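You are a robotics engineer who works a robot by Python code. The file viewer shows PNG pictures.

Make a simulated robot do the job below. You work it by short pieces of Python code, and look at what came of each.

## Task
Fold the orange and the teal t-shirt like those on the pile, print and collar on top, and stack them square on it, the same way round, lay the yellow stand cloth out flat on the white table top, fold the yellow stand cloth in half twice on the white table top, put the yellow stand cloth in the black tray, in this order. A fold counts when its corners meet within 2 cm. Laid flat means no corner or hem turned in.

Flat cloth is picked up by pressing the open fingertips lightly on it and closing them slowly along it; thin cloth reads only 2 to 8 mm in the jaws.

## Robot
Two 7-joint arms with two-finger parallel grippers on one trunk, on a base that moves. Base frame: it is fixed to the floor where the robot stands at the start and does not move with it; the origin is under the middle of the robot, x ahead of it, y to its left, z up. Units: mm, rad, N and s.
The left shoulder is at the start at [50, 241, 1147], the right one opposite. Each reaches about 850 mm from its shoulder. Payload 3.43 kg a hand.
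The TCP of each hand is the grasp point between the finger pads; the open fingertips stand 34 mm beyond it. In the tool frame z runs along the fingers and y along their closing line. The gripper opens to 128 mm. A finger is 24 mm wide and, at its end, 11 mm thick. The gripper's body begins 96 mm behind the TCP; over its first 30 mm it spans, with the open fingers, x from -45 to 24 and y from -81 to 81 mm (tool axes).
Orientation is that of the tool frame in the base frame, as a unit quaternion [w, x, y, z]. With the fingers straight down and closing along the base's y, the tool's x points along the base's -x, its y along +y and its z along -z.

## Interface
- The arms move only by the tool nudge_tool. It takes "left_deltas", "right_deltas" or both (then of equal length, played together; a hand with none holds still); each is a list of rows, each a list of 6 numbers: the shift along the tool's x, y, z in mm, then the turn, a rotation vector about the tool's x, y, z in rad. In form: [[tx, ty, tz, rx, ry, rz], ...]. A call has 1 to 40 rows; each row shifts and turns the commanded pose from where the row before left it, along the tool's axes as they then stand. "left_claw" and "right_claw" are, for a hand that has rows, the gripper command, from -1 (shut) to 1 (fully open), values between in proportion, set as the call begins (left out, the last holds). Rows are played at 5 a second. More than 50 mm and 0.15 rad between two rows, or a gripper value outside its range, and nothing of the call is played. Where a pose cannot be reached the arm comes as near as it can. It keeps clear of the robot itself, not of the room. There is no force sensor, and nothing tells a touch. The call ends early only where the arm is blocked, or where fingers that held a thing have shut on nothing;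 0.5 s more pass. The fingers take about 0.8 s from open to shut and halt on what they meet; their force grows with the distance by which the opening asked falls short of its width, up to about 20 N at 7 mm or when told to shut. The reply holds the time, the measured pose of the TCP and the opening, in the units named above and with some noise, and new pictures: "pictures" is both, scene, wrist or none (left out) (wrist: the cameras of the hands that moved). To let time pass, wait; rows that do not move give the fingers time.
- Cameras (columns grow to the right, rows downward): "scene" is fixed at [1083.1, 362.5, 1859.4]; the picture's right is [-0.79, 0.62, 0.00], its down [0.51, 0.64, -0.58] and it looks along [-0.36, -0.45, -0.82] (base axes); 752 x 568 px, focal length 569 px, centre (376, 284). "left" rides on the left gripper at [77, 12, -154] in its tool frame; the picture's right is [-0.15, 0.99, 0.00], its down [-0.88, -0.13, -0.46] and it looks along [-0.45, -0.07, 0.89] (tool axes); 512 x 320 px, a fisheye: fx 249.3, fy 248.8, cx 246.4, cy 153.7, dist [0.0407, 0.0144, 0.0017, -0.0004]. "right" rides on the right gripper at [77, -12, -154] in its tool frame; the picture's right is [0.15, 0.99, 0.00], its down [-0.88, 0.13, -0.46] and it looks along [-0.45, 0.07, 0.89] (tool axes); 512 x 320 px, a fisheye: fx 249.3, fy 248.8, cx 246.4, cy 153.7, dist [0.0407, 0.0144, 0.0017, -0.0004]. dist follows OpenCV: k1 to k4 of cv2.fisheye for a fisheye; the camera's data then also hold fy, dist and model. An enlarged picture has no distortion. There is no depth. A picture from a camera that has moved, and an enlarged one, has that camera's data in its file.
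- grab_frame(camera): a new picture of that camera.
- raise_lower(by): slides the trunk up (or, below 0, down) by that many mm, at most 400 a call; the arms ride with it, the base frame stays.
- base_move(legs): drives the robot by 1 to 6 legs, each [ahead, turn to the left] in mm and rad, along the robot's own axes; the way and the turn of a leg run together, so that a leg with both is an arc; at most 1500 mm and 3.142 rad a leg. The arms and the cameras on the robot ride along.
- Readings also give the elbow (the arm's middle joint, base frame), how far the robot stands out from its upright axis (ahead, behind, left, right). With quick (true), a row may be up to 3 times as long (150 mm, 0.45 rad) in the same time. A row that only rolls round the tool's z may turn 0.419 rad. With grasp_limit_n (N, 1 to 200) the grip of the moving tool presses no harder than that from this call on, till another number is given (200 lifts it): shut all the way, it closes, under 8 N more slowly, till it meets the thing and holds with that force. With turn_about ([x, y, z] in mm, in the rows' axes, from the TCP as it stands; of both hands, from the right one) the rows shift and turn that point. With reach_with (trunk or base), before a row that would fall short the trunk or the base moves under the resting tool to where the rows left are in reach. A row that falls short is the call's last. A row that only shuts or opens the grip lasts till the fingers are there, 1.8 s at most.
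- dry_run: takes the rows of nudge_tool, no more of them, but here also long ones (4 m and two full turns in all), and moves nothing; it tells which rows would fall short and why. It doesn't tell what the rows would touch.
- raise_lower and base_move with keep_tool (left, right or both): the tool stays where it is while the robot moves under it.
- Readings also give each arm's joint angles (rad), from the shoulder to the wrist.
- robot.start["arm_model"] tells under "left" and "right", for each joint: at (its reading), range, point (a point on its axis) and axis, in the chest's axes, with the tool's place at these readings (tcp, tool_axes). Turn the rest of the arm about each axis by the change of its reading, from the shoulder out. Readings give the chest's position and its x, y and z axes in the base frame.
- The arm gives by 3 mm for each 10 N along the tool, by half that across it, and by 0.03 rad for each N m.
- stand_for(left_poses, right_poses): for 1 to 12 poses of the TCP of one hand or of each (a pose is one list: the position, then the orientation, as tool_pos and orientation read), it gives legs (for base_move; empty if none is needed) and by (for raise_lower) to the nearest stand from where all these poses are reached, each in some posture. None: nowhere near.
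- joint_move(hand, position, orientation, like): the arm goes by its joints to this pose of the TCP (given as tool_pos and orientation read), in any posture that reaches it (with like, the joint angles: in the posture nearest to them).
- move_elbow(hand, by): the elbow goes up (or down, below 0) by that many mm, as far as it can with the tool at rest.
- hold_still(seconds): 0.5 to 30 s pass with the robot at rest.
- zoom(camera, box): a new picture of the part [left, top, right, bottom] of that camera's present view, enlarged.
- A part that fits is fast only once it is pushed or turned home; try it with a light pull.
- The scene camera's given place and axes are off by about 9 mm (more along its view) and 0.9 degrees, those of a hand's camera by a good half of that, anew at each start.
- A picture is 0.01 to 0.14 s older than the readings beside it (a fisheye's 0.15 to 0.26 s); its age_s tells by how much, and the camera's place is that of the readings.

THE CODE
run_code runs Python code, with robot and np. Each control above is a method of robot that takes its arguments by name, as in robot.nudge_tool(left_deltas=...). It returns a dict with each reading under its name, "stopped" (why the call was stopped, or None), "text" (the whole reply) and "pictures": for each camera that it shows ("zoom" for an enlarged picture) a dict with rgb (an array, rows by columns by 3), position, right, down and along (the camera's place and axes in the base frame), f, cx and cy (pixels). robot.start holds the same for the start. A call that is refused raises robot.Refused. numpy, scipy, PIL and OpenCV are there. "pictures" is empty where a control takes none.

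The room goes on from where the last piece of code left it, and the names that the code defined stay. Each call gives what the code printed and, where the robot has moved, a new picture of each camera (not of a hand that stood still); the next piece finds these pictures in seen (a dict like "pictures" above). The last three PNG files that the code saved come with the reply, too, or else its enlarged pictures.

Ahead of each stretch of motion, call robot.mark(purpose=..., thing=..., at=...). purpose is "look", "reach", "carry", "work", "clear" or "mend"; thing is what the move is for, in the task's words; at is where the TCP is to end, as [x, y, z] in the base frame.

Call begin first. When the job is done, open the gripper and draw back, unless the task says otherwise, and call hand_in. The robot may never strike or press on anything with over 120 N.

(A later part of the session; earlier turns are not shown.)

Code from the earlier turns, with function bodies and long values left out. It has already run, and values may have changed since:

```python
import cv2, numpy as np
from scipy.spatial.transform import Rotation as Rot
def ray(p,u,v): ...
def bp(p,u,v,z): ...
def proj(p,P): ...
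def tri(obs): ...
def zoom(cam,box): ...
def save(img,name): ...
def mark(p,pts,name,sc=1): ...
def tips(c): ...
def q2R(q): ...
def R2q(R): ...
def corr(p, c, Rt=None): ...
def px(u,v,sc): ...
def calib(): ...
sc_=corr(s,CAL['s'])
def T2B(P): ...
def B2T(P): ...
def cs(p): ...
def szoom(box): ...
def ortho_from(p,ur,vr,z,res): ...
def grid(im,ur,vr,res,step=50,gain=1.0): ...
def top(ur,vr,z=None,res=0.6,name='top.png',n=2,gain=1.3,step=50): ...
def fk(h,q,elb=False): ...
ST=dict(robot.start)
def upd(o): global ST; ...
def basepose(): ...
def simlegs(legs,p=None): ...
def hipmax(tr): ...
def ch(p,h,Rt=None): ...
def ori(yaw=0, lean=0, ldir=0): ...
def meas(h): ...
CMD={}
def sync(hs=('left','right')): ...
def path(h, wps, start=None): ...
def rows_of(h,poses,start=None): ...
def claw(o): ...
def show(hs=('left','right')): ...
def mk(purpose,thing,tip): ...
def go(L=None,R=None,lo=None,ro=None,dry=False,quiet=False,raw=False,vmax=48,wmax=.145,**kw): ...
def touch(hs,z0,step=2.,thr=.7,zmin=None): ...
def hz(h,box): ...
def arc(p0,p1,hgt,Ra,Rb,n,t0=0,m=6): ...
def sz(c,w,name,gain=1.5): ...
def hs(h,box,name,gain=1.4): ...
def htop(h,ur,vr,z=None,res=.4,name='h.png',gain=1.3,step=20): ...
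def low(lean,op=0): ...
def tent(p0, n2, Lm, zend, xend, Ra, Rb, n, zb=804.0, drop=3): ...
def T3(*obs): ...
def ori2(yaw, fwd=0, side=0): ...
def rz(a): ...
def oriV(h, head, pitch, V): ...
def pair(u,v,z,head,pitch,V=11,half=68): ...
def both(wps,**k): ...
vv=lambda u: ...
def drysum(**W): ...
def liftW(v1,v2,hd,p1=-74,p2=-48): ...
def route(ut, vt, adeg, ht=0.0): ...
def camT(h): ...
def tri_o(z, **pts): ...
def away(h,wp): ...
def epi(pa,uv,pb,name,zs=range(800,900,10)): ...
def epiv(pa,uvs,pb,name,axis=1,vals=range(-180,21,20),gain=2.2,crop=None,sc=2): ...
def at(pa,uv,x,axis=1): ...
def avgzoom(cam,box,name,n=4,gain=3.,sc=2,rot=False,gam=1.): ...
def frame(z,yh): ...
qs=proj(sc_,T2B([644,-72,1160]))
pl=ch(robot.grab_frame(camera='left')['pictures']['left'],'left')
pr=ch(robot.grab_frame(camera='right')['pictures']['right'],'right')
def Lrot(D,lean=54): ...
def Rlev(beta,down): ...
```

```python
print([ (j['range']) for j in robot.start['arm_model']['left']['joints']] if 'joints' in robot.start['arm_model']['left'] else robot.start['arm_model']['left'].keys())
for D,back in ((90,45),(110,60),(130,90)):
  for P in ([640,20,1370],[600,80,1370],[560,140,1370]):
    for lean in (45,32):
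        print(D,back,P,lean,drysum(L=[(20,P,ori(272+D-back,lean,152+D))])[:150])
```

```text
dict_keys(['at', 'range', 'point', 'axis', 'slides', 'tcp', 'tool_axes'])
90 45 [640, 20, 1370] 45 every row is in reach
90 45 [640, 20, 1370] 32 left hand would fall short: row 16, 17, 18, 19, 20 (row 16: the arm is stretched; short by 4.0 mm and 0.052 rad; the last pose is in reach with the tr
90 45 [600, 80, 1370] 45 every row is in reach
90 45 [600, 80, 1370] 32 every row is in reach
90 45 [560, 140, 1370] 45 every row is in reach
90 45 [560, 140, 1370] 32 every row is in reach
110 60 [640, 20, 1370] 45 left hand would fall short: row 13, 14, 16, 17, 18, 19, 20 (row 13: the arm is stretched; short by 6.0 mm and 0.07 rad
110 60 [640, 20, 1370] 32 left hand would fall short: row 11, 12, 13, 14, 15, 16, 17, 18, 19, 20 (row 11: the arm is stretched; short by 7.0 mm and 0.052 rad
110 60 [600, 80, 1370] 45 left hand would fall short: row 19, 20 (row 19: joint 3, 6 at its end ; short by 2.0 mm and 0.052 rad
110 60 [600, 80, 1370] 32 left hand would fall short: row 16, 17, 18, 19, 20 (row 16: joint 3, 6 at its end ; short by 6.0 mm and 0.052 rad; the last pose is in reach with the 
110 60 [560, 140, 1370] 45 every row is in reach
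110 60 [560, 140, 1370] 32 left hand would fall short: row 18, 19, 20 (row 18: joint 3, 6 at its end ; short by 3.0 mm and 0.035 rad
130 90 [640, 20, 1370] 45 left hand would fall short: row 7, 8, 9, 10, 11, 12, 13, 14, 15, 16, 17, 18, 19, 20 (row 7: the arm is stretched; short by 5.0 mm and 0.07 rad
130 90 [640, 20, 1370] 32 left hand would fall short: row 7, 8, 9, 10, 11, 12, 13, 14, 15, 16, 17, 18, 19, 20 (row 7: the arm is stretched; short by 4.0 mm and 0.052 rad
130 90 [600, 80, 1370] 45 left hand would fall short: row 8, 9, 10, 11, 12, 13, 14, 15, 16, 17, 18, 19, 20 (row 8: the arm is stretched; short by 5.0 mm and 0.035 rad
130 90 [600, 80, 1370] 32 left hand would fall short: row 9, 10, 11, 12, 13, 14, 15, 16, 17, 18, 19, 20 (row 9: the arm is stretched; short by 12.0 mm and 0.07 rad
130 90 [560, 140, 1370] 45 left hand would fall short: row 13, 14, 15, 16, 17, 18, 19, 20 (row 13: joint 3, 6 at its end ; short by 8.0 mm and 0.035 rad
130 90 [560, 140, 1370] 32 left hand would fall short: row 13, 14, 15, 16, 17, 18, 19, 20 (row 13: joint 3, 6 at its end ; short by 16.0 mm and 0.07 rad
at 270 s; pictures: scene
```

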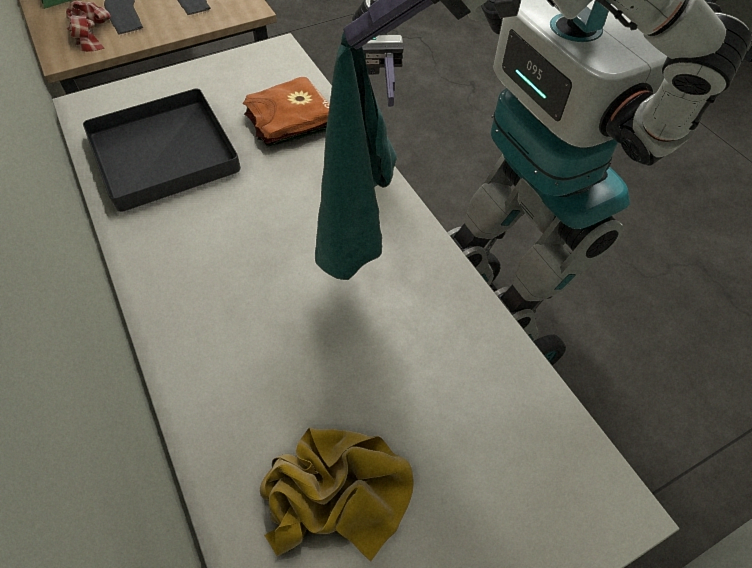

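```python
for P in ([640,-40,1370],[670,-20,1370],[660,20,1370],[620,-20,1370]):
  for D,back,lean in ((90,45,48),(100,55,48)):
    print(D,back,P,lean,drysum(L=[(20,P,ori(272+D-back,lean,152+D))])[:150])
for C_ in ([609,-23,1110],[620,-63,1110]):
  for beta in (155,170,185):
    for dn in (10,35):
        print(C_,beta,dn,drysum(R=[(10,[500,-150,1110],Rlev(200,dn)),(20,C_,Rlev(beta,dn))])[:150])
```

```text
90 45 [640, -40, 1370] 48 left hand would fall short: row 18, 19, 20 (row 18: the arm is stretched; short by 1.0 mm and 0.052 rad
100 55 [640, -40, 1370] 48 left hand would fall short: row 15, 16, 17, 18, 19, 20 (row 15: the arm is stretched; short by 3.0 mm and 0.07 rad
90 45 [670, -20, 1370] 48 left hand would fall short: row 17, 18, 19, 20 (row 17: the arm is stretched; short by 3.0 mm and 0.052 rad
100 55 [670, -20, 1370] 48 left hand would fall short: row 13, 14, 15, 16, 17, 18, 19, 20 (row 13: the arm is stretched; short by 4.0 mm and 0.052 rad
90 45 [660, 20, 1370] 48 left hand would fall short: row 20 (row 20: the arm is stretched; short by 1.0 mm and 0.052 rad; the last pose is in reach with the trunk moved by 50.
100 55 [660, 20, 1370] 48 left hand would fall short: row 16, 17, 18, 19, 20 (row 16: the arm is stretched; short by 4.0 mm and 0.052 rad
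90 45 [620, -20, 1370] 48 every row is in reach
100 55 [620, -20, 1370] 48 left hand would fall short: row 17, 18, 19, 20 (row 17: joint 6 at its end ; short by 3.0 mm and 0.052 rad
[609, -23, 1110] 155 10 right hand would fall short: row 4, 5, 6, 7, 8, 9, 10, 11, 12, 13, 14, 15, 16, 17, 18, 19, 20 (row 4: joint 4 at its end ; short by 11.0 mm and 0.052 
[609, -23, 1110] 155 35 right hand would fall short: row 5, 6, 7, 8, 9, 10, 11, 12 (row 5: joint 4 at its end ; short by 20.0 mm and 0.087 rad
[609, -23, 1110] 170 10 right hand would fall short: row 4, 5, 6, 7, 8, 9, 10, 11, 12, 13, 14, 15, 16, 17, 18, 19, 20 (row 4: joint 4 at its end ; short by 11.0 mm and 0.052 
[609, -23, 1110] 170 35 right hand would fall short: row 5, 6, 7, 8, 9, 10, 11 (row 5: joint 4 at its end ; short by 20.0 mm and 0.087 rad
[609, -23, 1110] 185 10 right hand would fall short: row 4, 5, 6, 7, 8, 9, 10, 11, 12, 13, 19, 20 (row 4: joint 4 at its end ; short by 11.0 mm and 0.052 rad
[609, -23, 1110] 185 35 right hand would fall short: row 5, 6, 7, 8, 9, 10, 11 (row 5: joint 4 at its end ; short by 20.0 mm and 0.087 rad
[620, -63, 1110] 155 10 right hand would fall short: row 4, 5, 6, 7, 8, 9, 10, 11, 12, 13, 14, 15, 16, 17, 18, 19, 20 (row 4: joint 4 at its end ; short by 11.0 mm and 0.052 
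[620, -63, 1110] 155 35 right hand would fall short: row 5, 6, 7, 8, 9, 10, 11 (row 5: joint 4 at its end ; short by 20.0 mm and 0.087 rad
[620, -63, 1110] 170 10 right hand would fall short: row 4, 5, 6, 7, 8, 9, 10, 11, 12, 13, 18, 19, 20 (row 4: joint 4 at its end ; short by 11.0 mm and 0.052 rad
[620, -63, 1110] 170 35 right hand would fall short: row 5, 6, 7, 8, 9, 10, 11 (row 5: joint 4 at its end ; short by 20.0 mm and 0.087 rad
[620, -63, 1110] 185 10 right hand would fall short: row 4, 5, 6, 7, 8, 9, 10, 11, 12, 20 (row 4: joint 4 at its end ; short by 11.0 mm and 0.052 rad
[620, -63, 1110] 185 35 right hand would fall short: row 5, 6, 7, 8, 9, 10 (row 5: joint 4 at its end ; short by 20.0 mm and 0.087 rad
at 270 s; pictures: scene
```

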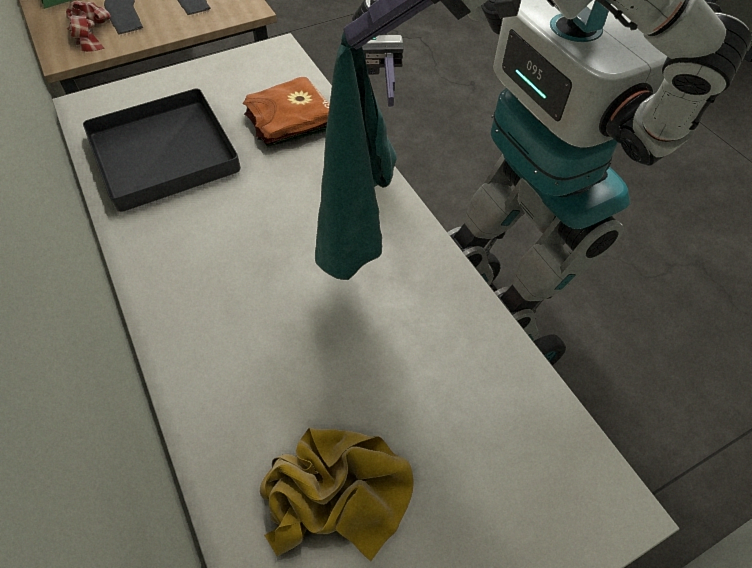

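```python
mk('work','teal t-shirt',[620,-20,1375])
go(L=[(18,[620,-20,1372],ori(272+90-45,48,242))],grasp_limit_n=20)
upd(robot.hold_still(seconds=1.5))
A=sz([610,-30,1150],300,'a.png',2.6)
B=hs('right',[150,0,400,200],'b.png',2.2)
```

```text
t 274.0 rows 18
left tip [ 620.7  -20.7 1371.4] err [ 0.7 -0.7 -0.6] ang 2.2 open 2.0 q [2.54, -0.27, -2.34, 0.38, -1.26, 2.01, 2.53]
at 276 s; pictures: scene, left, a.png, b.png
```

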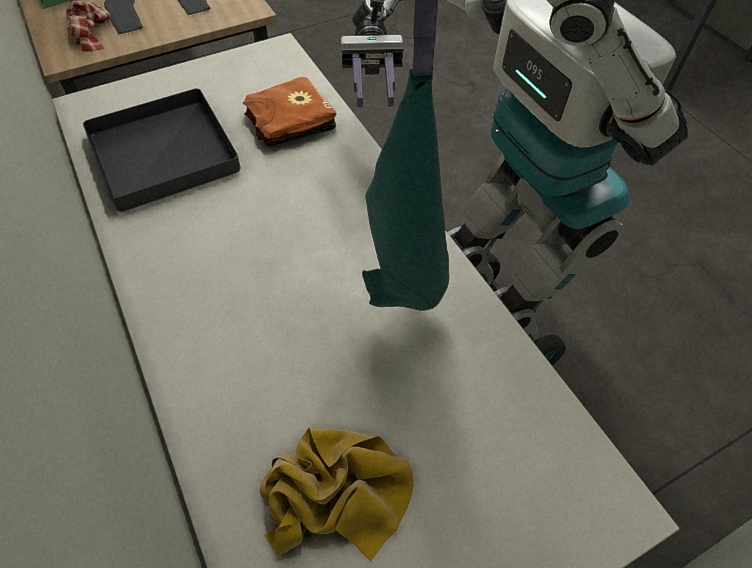

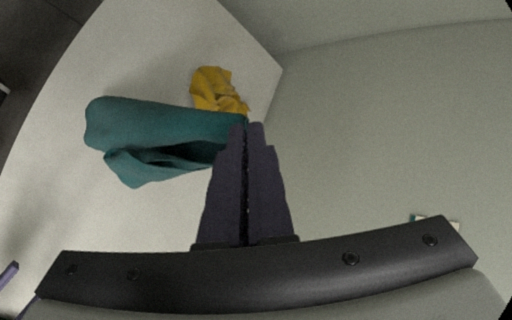

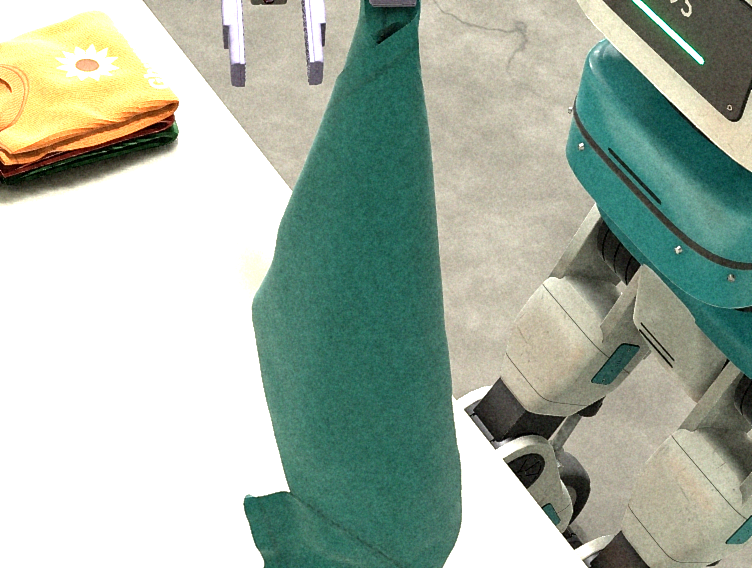

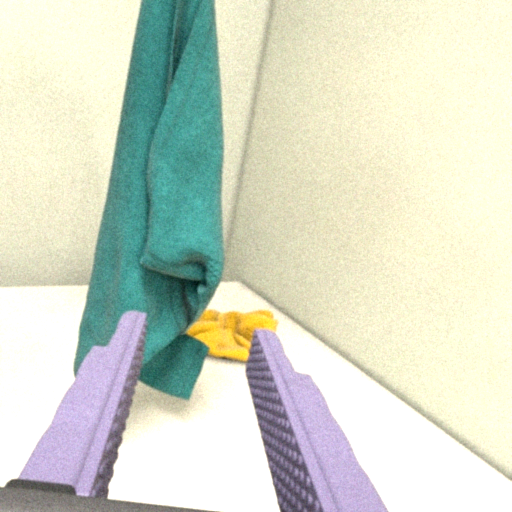

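```python
B=avgzoom('left',[85,110,200,205],'b.png',gain=3.0)
C=avgzoom('right',[185,20,285,150],'c.png',gain=2.4)
```

```text
at 276 s; pictures: b.png, c.png
```

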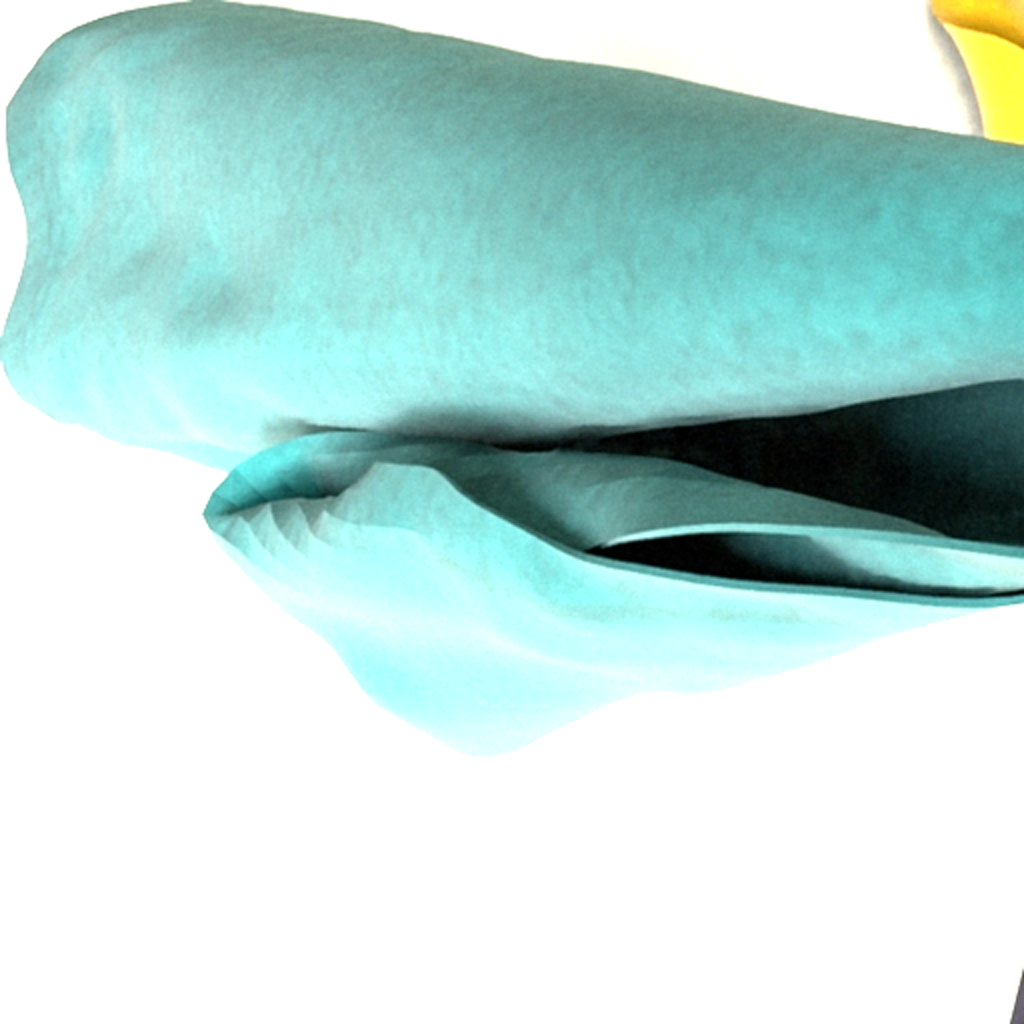

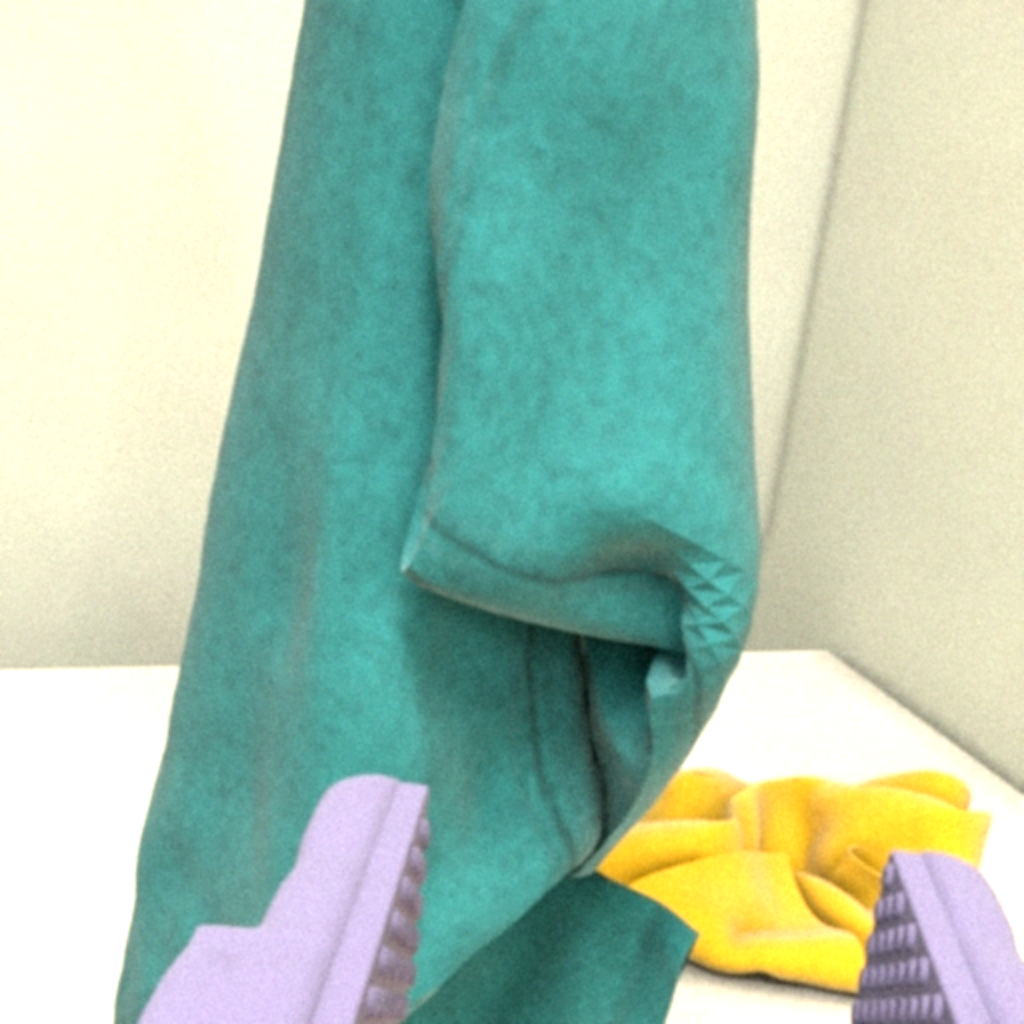

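```python
for a,b in (((403,570),(378,463)),((428,520),(435,468)),((403,570),(205,515)),((690,690),(205,515)),((740,640),(205,515)),((755,560),(480,755)),((440,300),(590,556))):
    print(a,b,T3((C,a[0]/2,a[1]/2),(B,b[0]/2,b[1]/2)))
epiv(C,[(403/2,570/2),(428/2,520/2),(440/2,300/2),(432/2,170/2),(683/2,650/2),(755/2,560/2)],B,'a.png',axis=1,vals=range(-130,-19,10),gain=2.6)
```

```text
(403, 570) (378, 463) (array([ 606.8,  -53.1, 1083. ]), [np.float64(10.3), np.float64(10.3)])
(428, 520) (435, 468) (array([ 613.7,  -49.8, 1094.4]), [np.float64(10.7), np.float64(10.7)])
(403, 570) (205, 515) (array([ 589.4,  -78.3, 1090.1]), [np.float64(2.0), np.float64(2.0)])
(690, 690) (205, 515) (array([ 624.3,  -91.2, 1064.6]), [np.float64(29.7), np.float64(29.7)])
(740, 640) (205, 515) (array([ 626.3,  -94.7, 1078.3]), [np.float64(35.5), np.float64(35.5)])
(755, 560) (480, 755) (array([ 659.4, -105.1, 1101.1]), [np.float64(1.3), np.float64(1.3)])
(440, 300) (590, 556) (array([ 620.4,  -54.3, 1148.3]), [np.float64(20.9), np.float64(20.9)])
at 276 s; pictures: a.png
```

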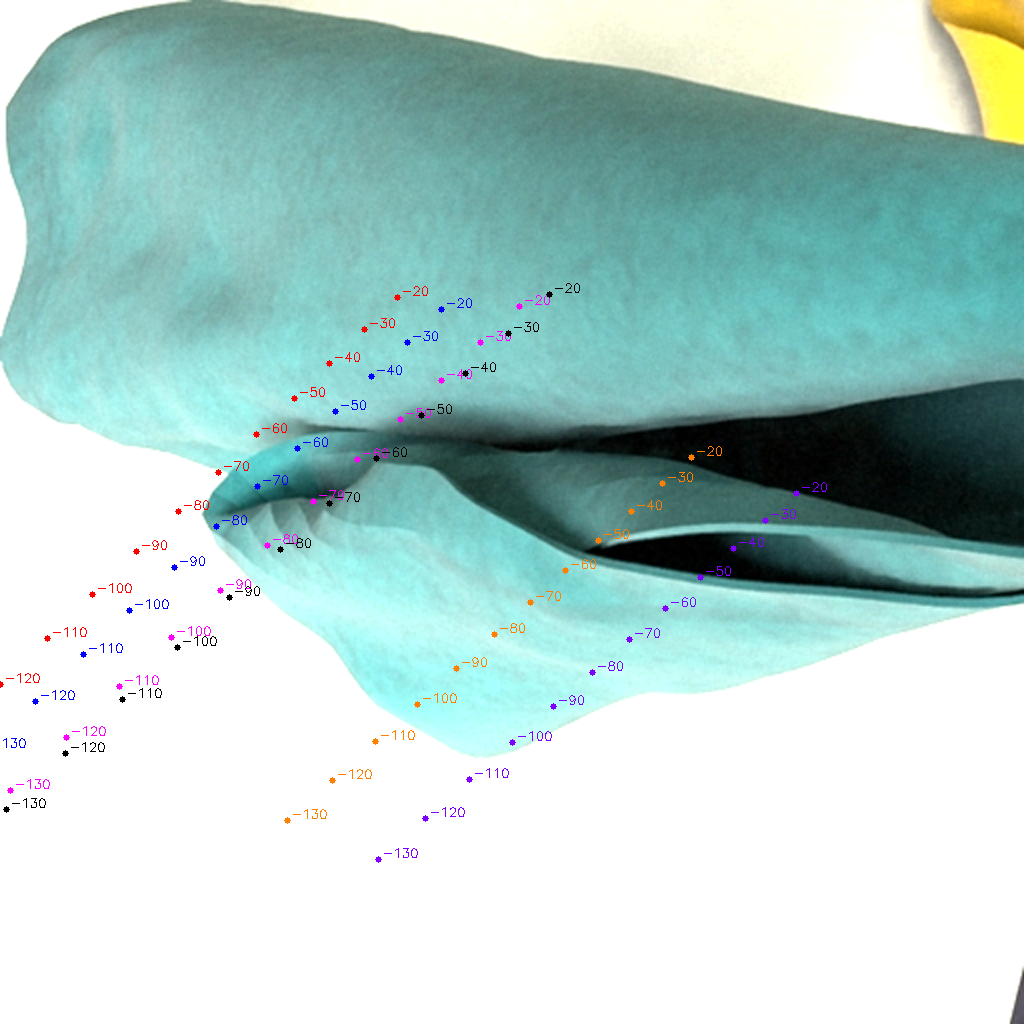

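```python
print(B2T(ST['left']['elbow']) if 'left' in ST and 'elbow' in ST['left'] else [k for k in ST])
G=np.array([610,-80,1108.])
def appr(beta,dn,back=65):
    Rr=Rlev(beta,dn);pre=G-Rr[:,2]*back
    return [(7,[600,-230,1115],Rlev(225,dn*.7)),(13,[565,-140,pre[2]],Rlev((beta+225)/2-5,dn)),(18,pre,Rr),(23,G,Rr)]
for beta in (175,185,195):
    for dn in (-15,0,15,25):
        print(beta,dn,drysum(R=appr(beta,dn))[:200])
```

```text
['stopped', 'text', 't', 'left_tool_pos', 'left_orientation', 'left_opening', 'left_joint angles', 'left_elbow', 'right_tool_pos', 'right_orientation', 'right_opening', 'right_joint angles', 'right_elbow', 'trunk travel left (down, up)', 'robot x, y, heading', 'stands out', 'chest position', 'chest axes', 'pictures', 'arm_model', "left joints allow a turn about the tool's z of", "right joints allow a turn about the tool's z of"]
175 -15 right hand would fall short: row 22, 23 (row 22: the arm would meet the robot's body; short by 5.0 mm and 0.0 rad
175 0 right hand would fall short: row 17, 18 (row 17: the arm would meet the robot's body; short by 7.0 mm and 0.035 rad
175 15 right hand would fall short: row 18 (row 18: the arm would meet the robot's body; short by 4.0 mm and 0.035 rad
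175 25 every row is in reach
185 -15 every row is in reach
185 0 every row is in reach
185 15 every row is in reach
185 25 every row is in reach
195 -15 every row is in reach
195 0 every row is in reach
195 15 every row is in reach
195 25 every row is in reach
at 276 s; pictures: scene
```

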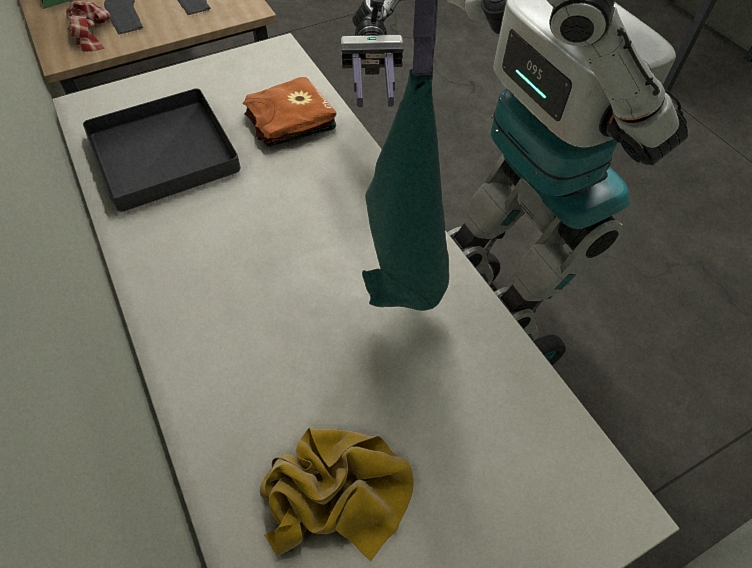

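```python
W=appr(184,10,back=58)
mk('reach','teal t-shirt',G)
go(R=W[:3],ro=50)
C=avgzoom('right',[170,0,330,170],'c.png',gain=2.4)
B=avgzoom('left',[60,110,200,230],'b.png',gain=3.0)
```

```text
t 280.7 rows 18
right tip [ 553.7  -83.1 1117.6] err [ 0.7  0.9 -0.4] ang 0.3 open 50.0 q [2.23, -0.23, -1.81, 1.99, 0.84, -1.75, -0.94]
at 281 s; pictures: scene, right, c.png, b.png
```

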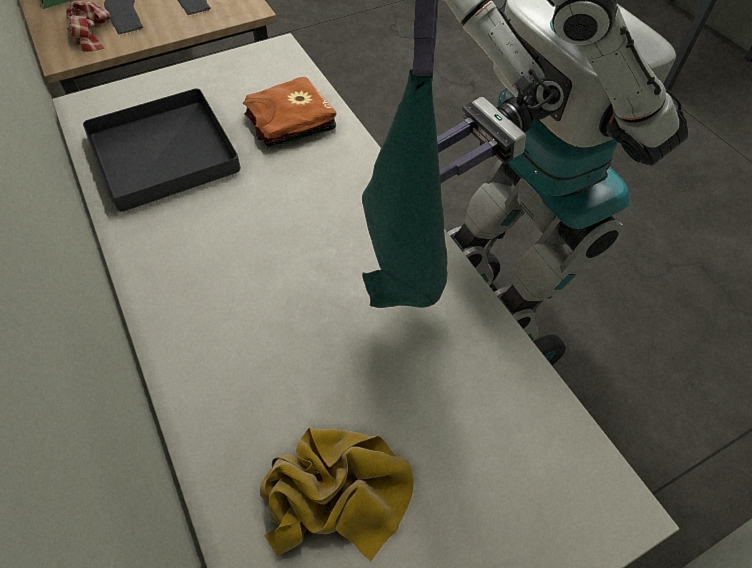

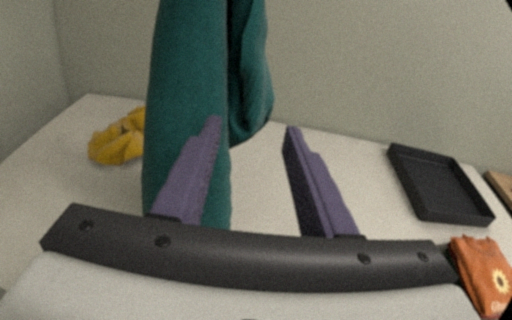

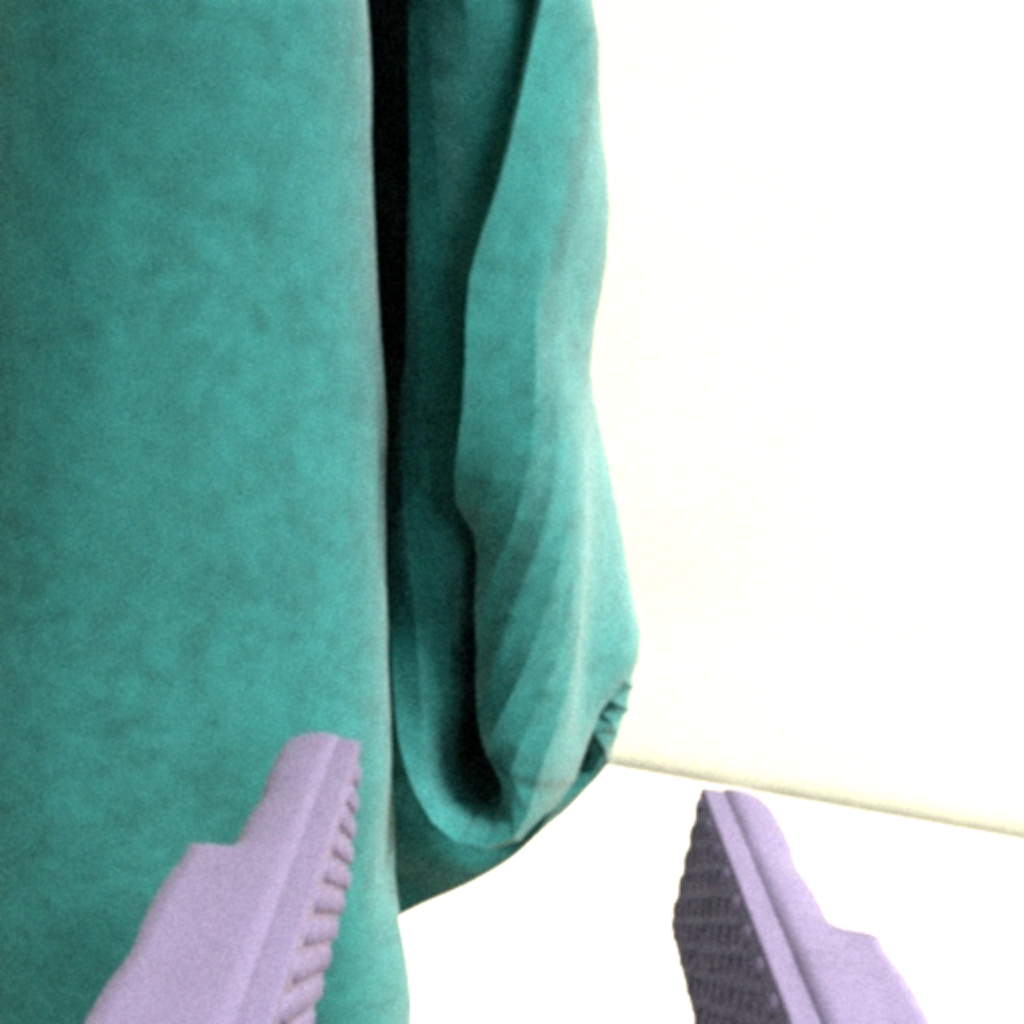

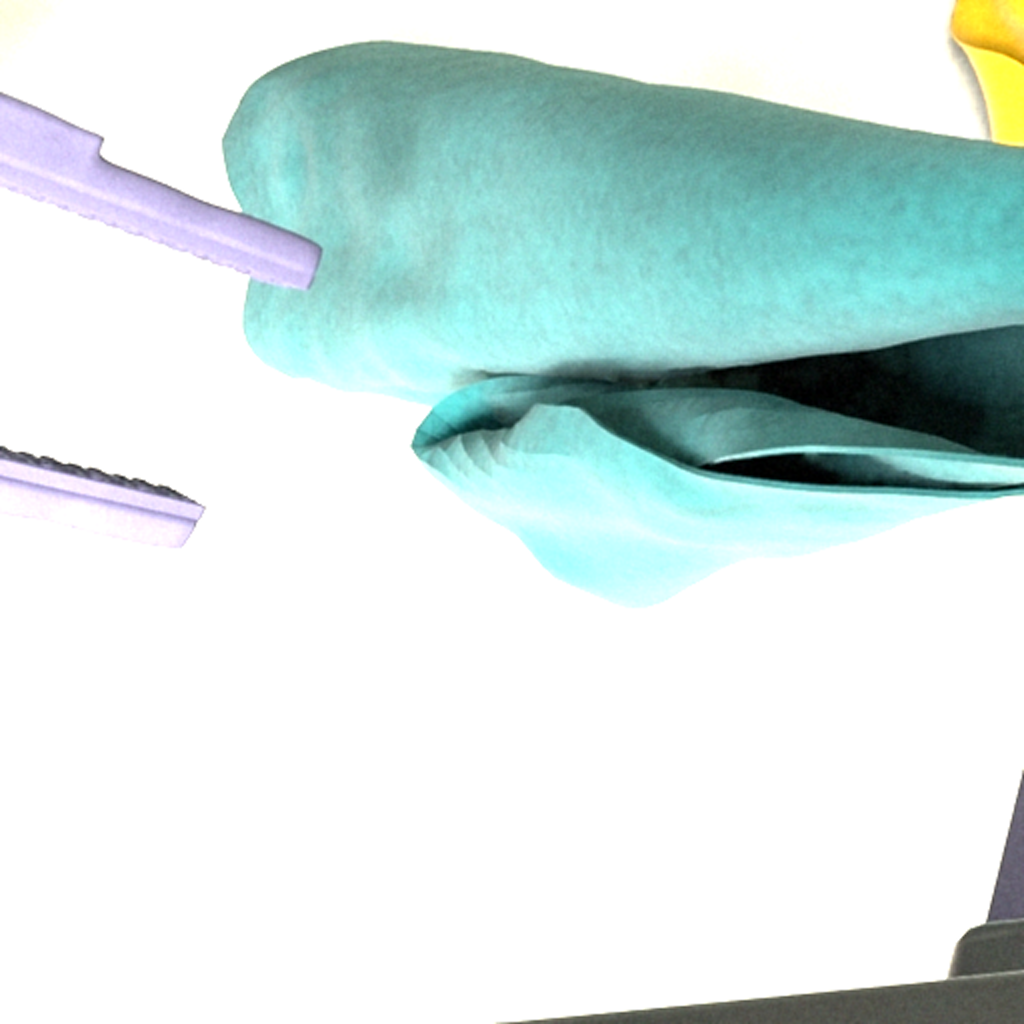

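```python
for a,b in (((515,838),(412,447)),((457,490),(540,403)),((400,720),(470,385)),((400,600),(520,377)),((475,640),(480,432))):
    print(a,b,T3((C,a[0]/2,a[1]/2),(B,b[0]/2,b[1]/2)))
epiv(C,[(515/2,838/2),(430/2,820/2),(397/2,730/2),(402/2,560/2),(457/2,490/2),(385/2,650/2)],B,'a.png',axis=0,vals=range(570,651,10),gain=2.6,crop=[150,120,350,260],sc=4)
```

```text
(515, 838) (412, 447) (array([ 598.3,  -83.4, 1088.9]), [np.float64(0.7), np.float64(0.7)])
(457, 490) (540, 403) (array([ 603.2,  -63. , 1152.4]), [np.float64(0.4), np.float64(0.4)])
(400, 720) (470, 385) (array([ 597.8,  -61.1, 1110.5]), [np.float64(3.2), np.float64(3.2)])
(400, 600) (520, 377) (array([ 601.9,  -56.8, 1131.8]), [np.float64(1.8), np.float64(1.8)])
(475, 640) (480, 432) (array([ 601.1,  -71.9, 1127.2]), [np.float64(2.6), np.float64(2.6)])
at 281 s; pictures: a.png
```

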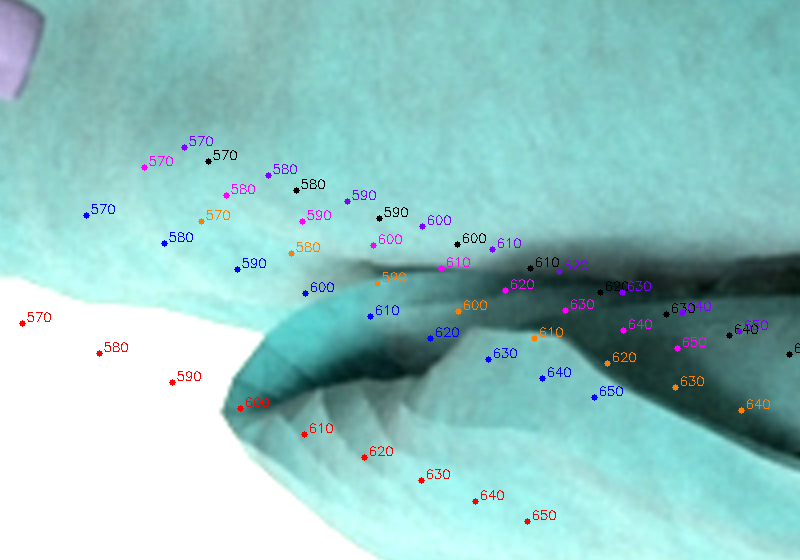

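```python
G=np.array([624,-83,1100.])
mk('reach','teal t-shirt',G)
go(R=[(5,[604,-83.5,1104],None)])
C=avgzoom('right',[170,0,330,170],'c.png',gain=2.4)
B=avgzoom('left',[60,110,200,230],'b.png',gain=3.0)
```

```text
t 282.2 rows 5
right tip [ 604.8  -82.5 1104.4] err [0.8 1.  0.4] ang 0.2 open 50.0 q [2.17, -0.2, -1.92, 1.9, 0.75, -1.63, -0.98]
at 284 s; pictures: scene, right, c.png, b.png
```

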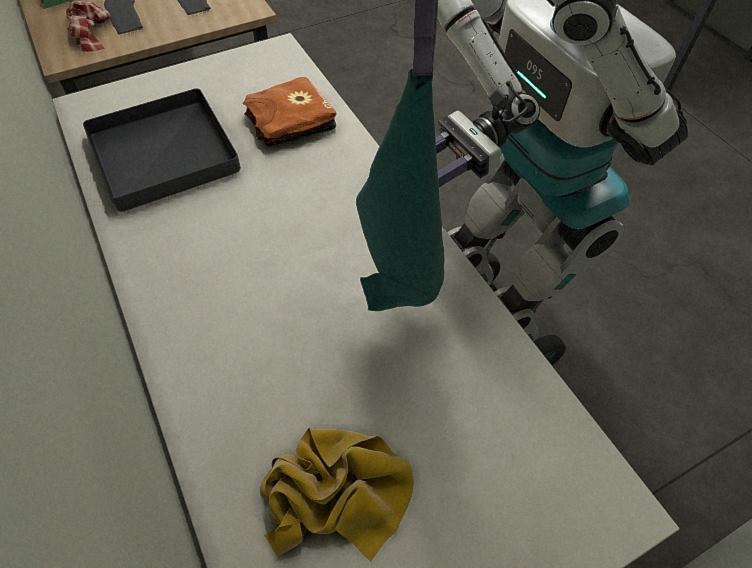

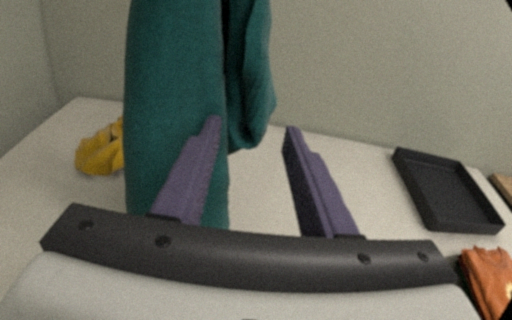

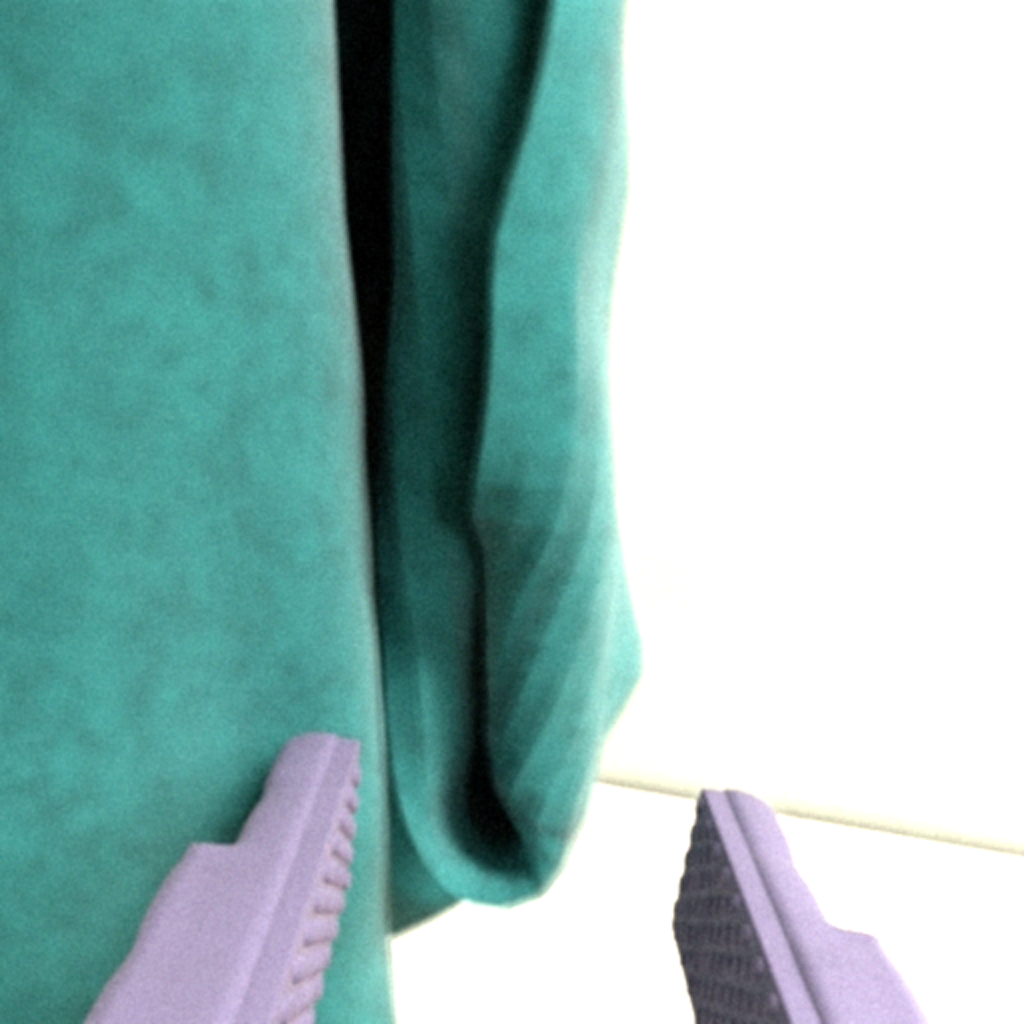

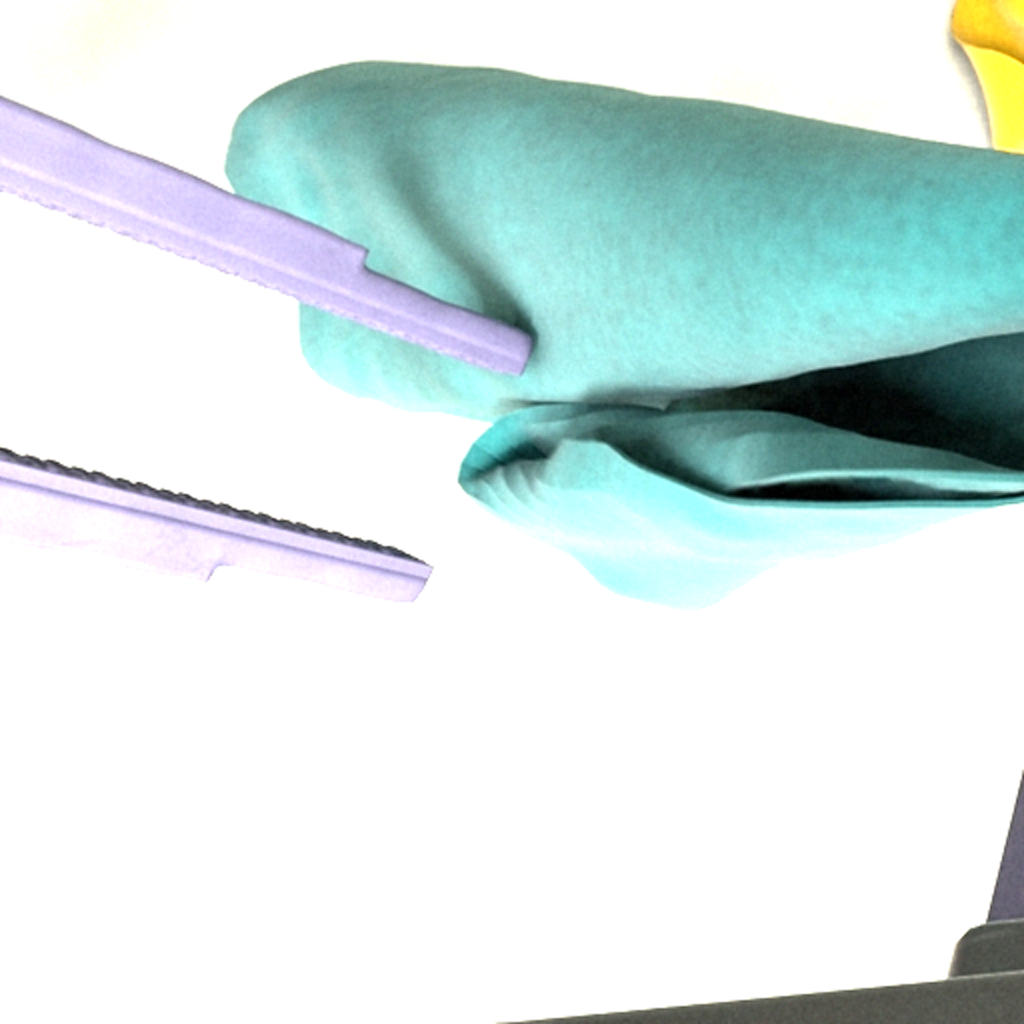

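```python
mk('reach','teal t-shirt',[620,-94,1083])
go(R=[(3,[585,-88,1094],None),(6,[590,-95,1085],None),(11,[620,-94,1081],None)])
C=avgzoom('right',[170,20,330,190],'c.png',gain=2.4)
B=avgzoom('left',[60,110,200,230],'b.png',gain=3.0)
```

```text
t 286.3 rows 11
right tip [ 620.1  -93.2 1081. ] err [ 0.1  0.8 -0. ] ang 0.2 open 50.0 q [2.14, -0.19, -1.99, 1.9, 0.7, -1.59, -0.93]
at 288 s; pictures: scene, right, c.png, b.png
```

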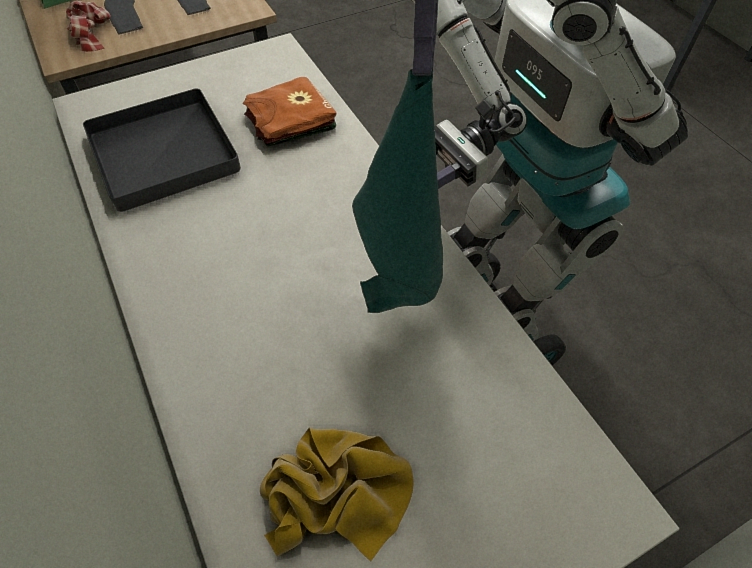

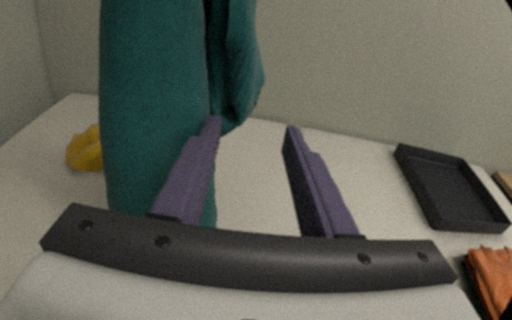

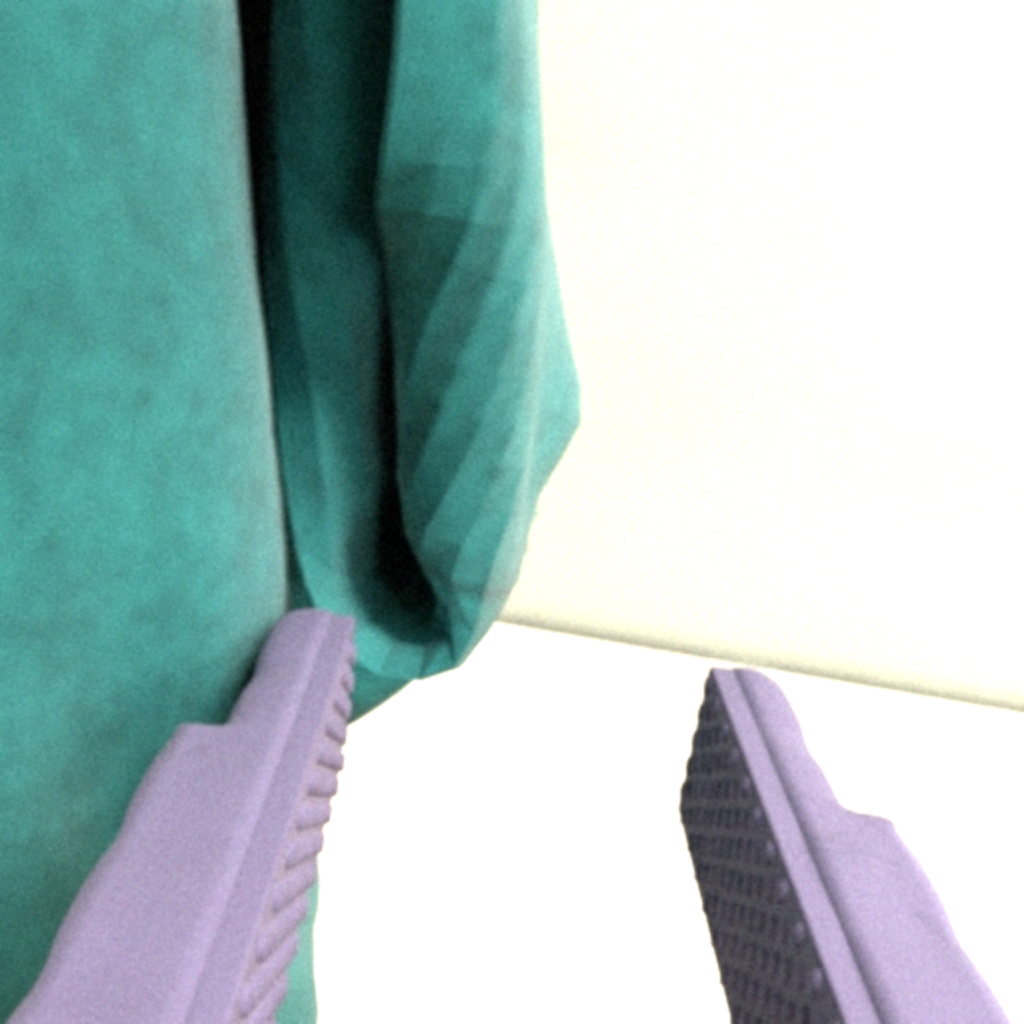

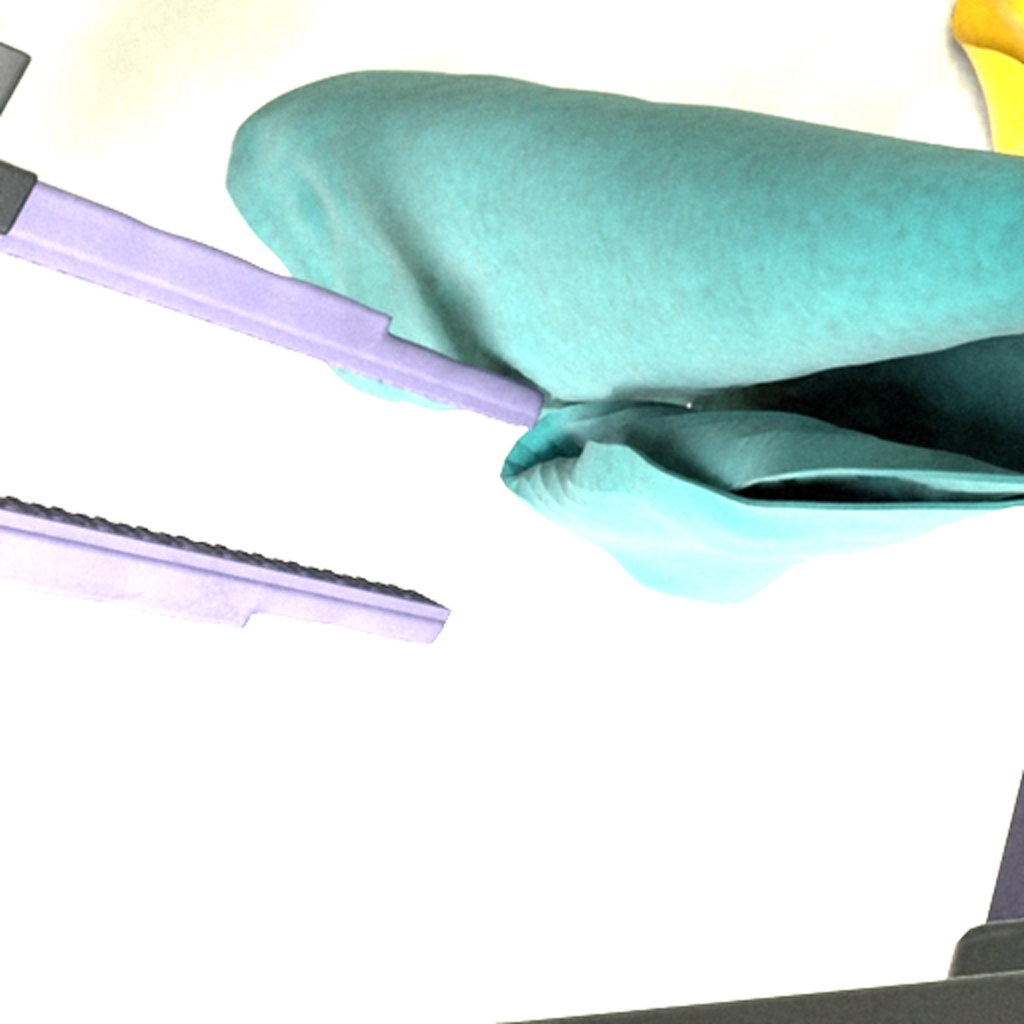

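```python
Rr=Rlev(181,14)@Rot.from_euler('z',-20,degrees=True).as_matrix();print(Rr.round(2))
print(drysum(R=[(3,[590,-98,1090],None),(7,[584,-91,1122],Rr),(12,[630,-93,1112],Rr)]))
mk('reach','teal t-shirt',[584,-91,1122])
go(R=[(3,[590,-98,1090],None),(7,[584,-91,1122],Rr)],ro=36)
upd(robot.hold_still(seconds=1.5))
C=avgzoom('right',[190,40,320,170],'c.png',gain=2.4)
B=avgzoom('left',[60,110,200,230],'b.png',gain=3.0)
```

```text
[[ 0.2  0.1  1. ]
 [ 0.3 -0.9  0. ]
 [ 0.9  0.3 -0.2]]
every row is in reach
t 289.4 rows 7
right tip [ 584.4  -90.7 1122. ] err [0.4 0.3 0. ] ang 0.1 open 36.0 q [2.29, -0.21, -1.85, 1.9, 0.95, -1.61, -1.33]
at 291 s; pictures: scene, right, c.png, b.png
```

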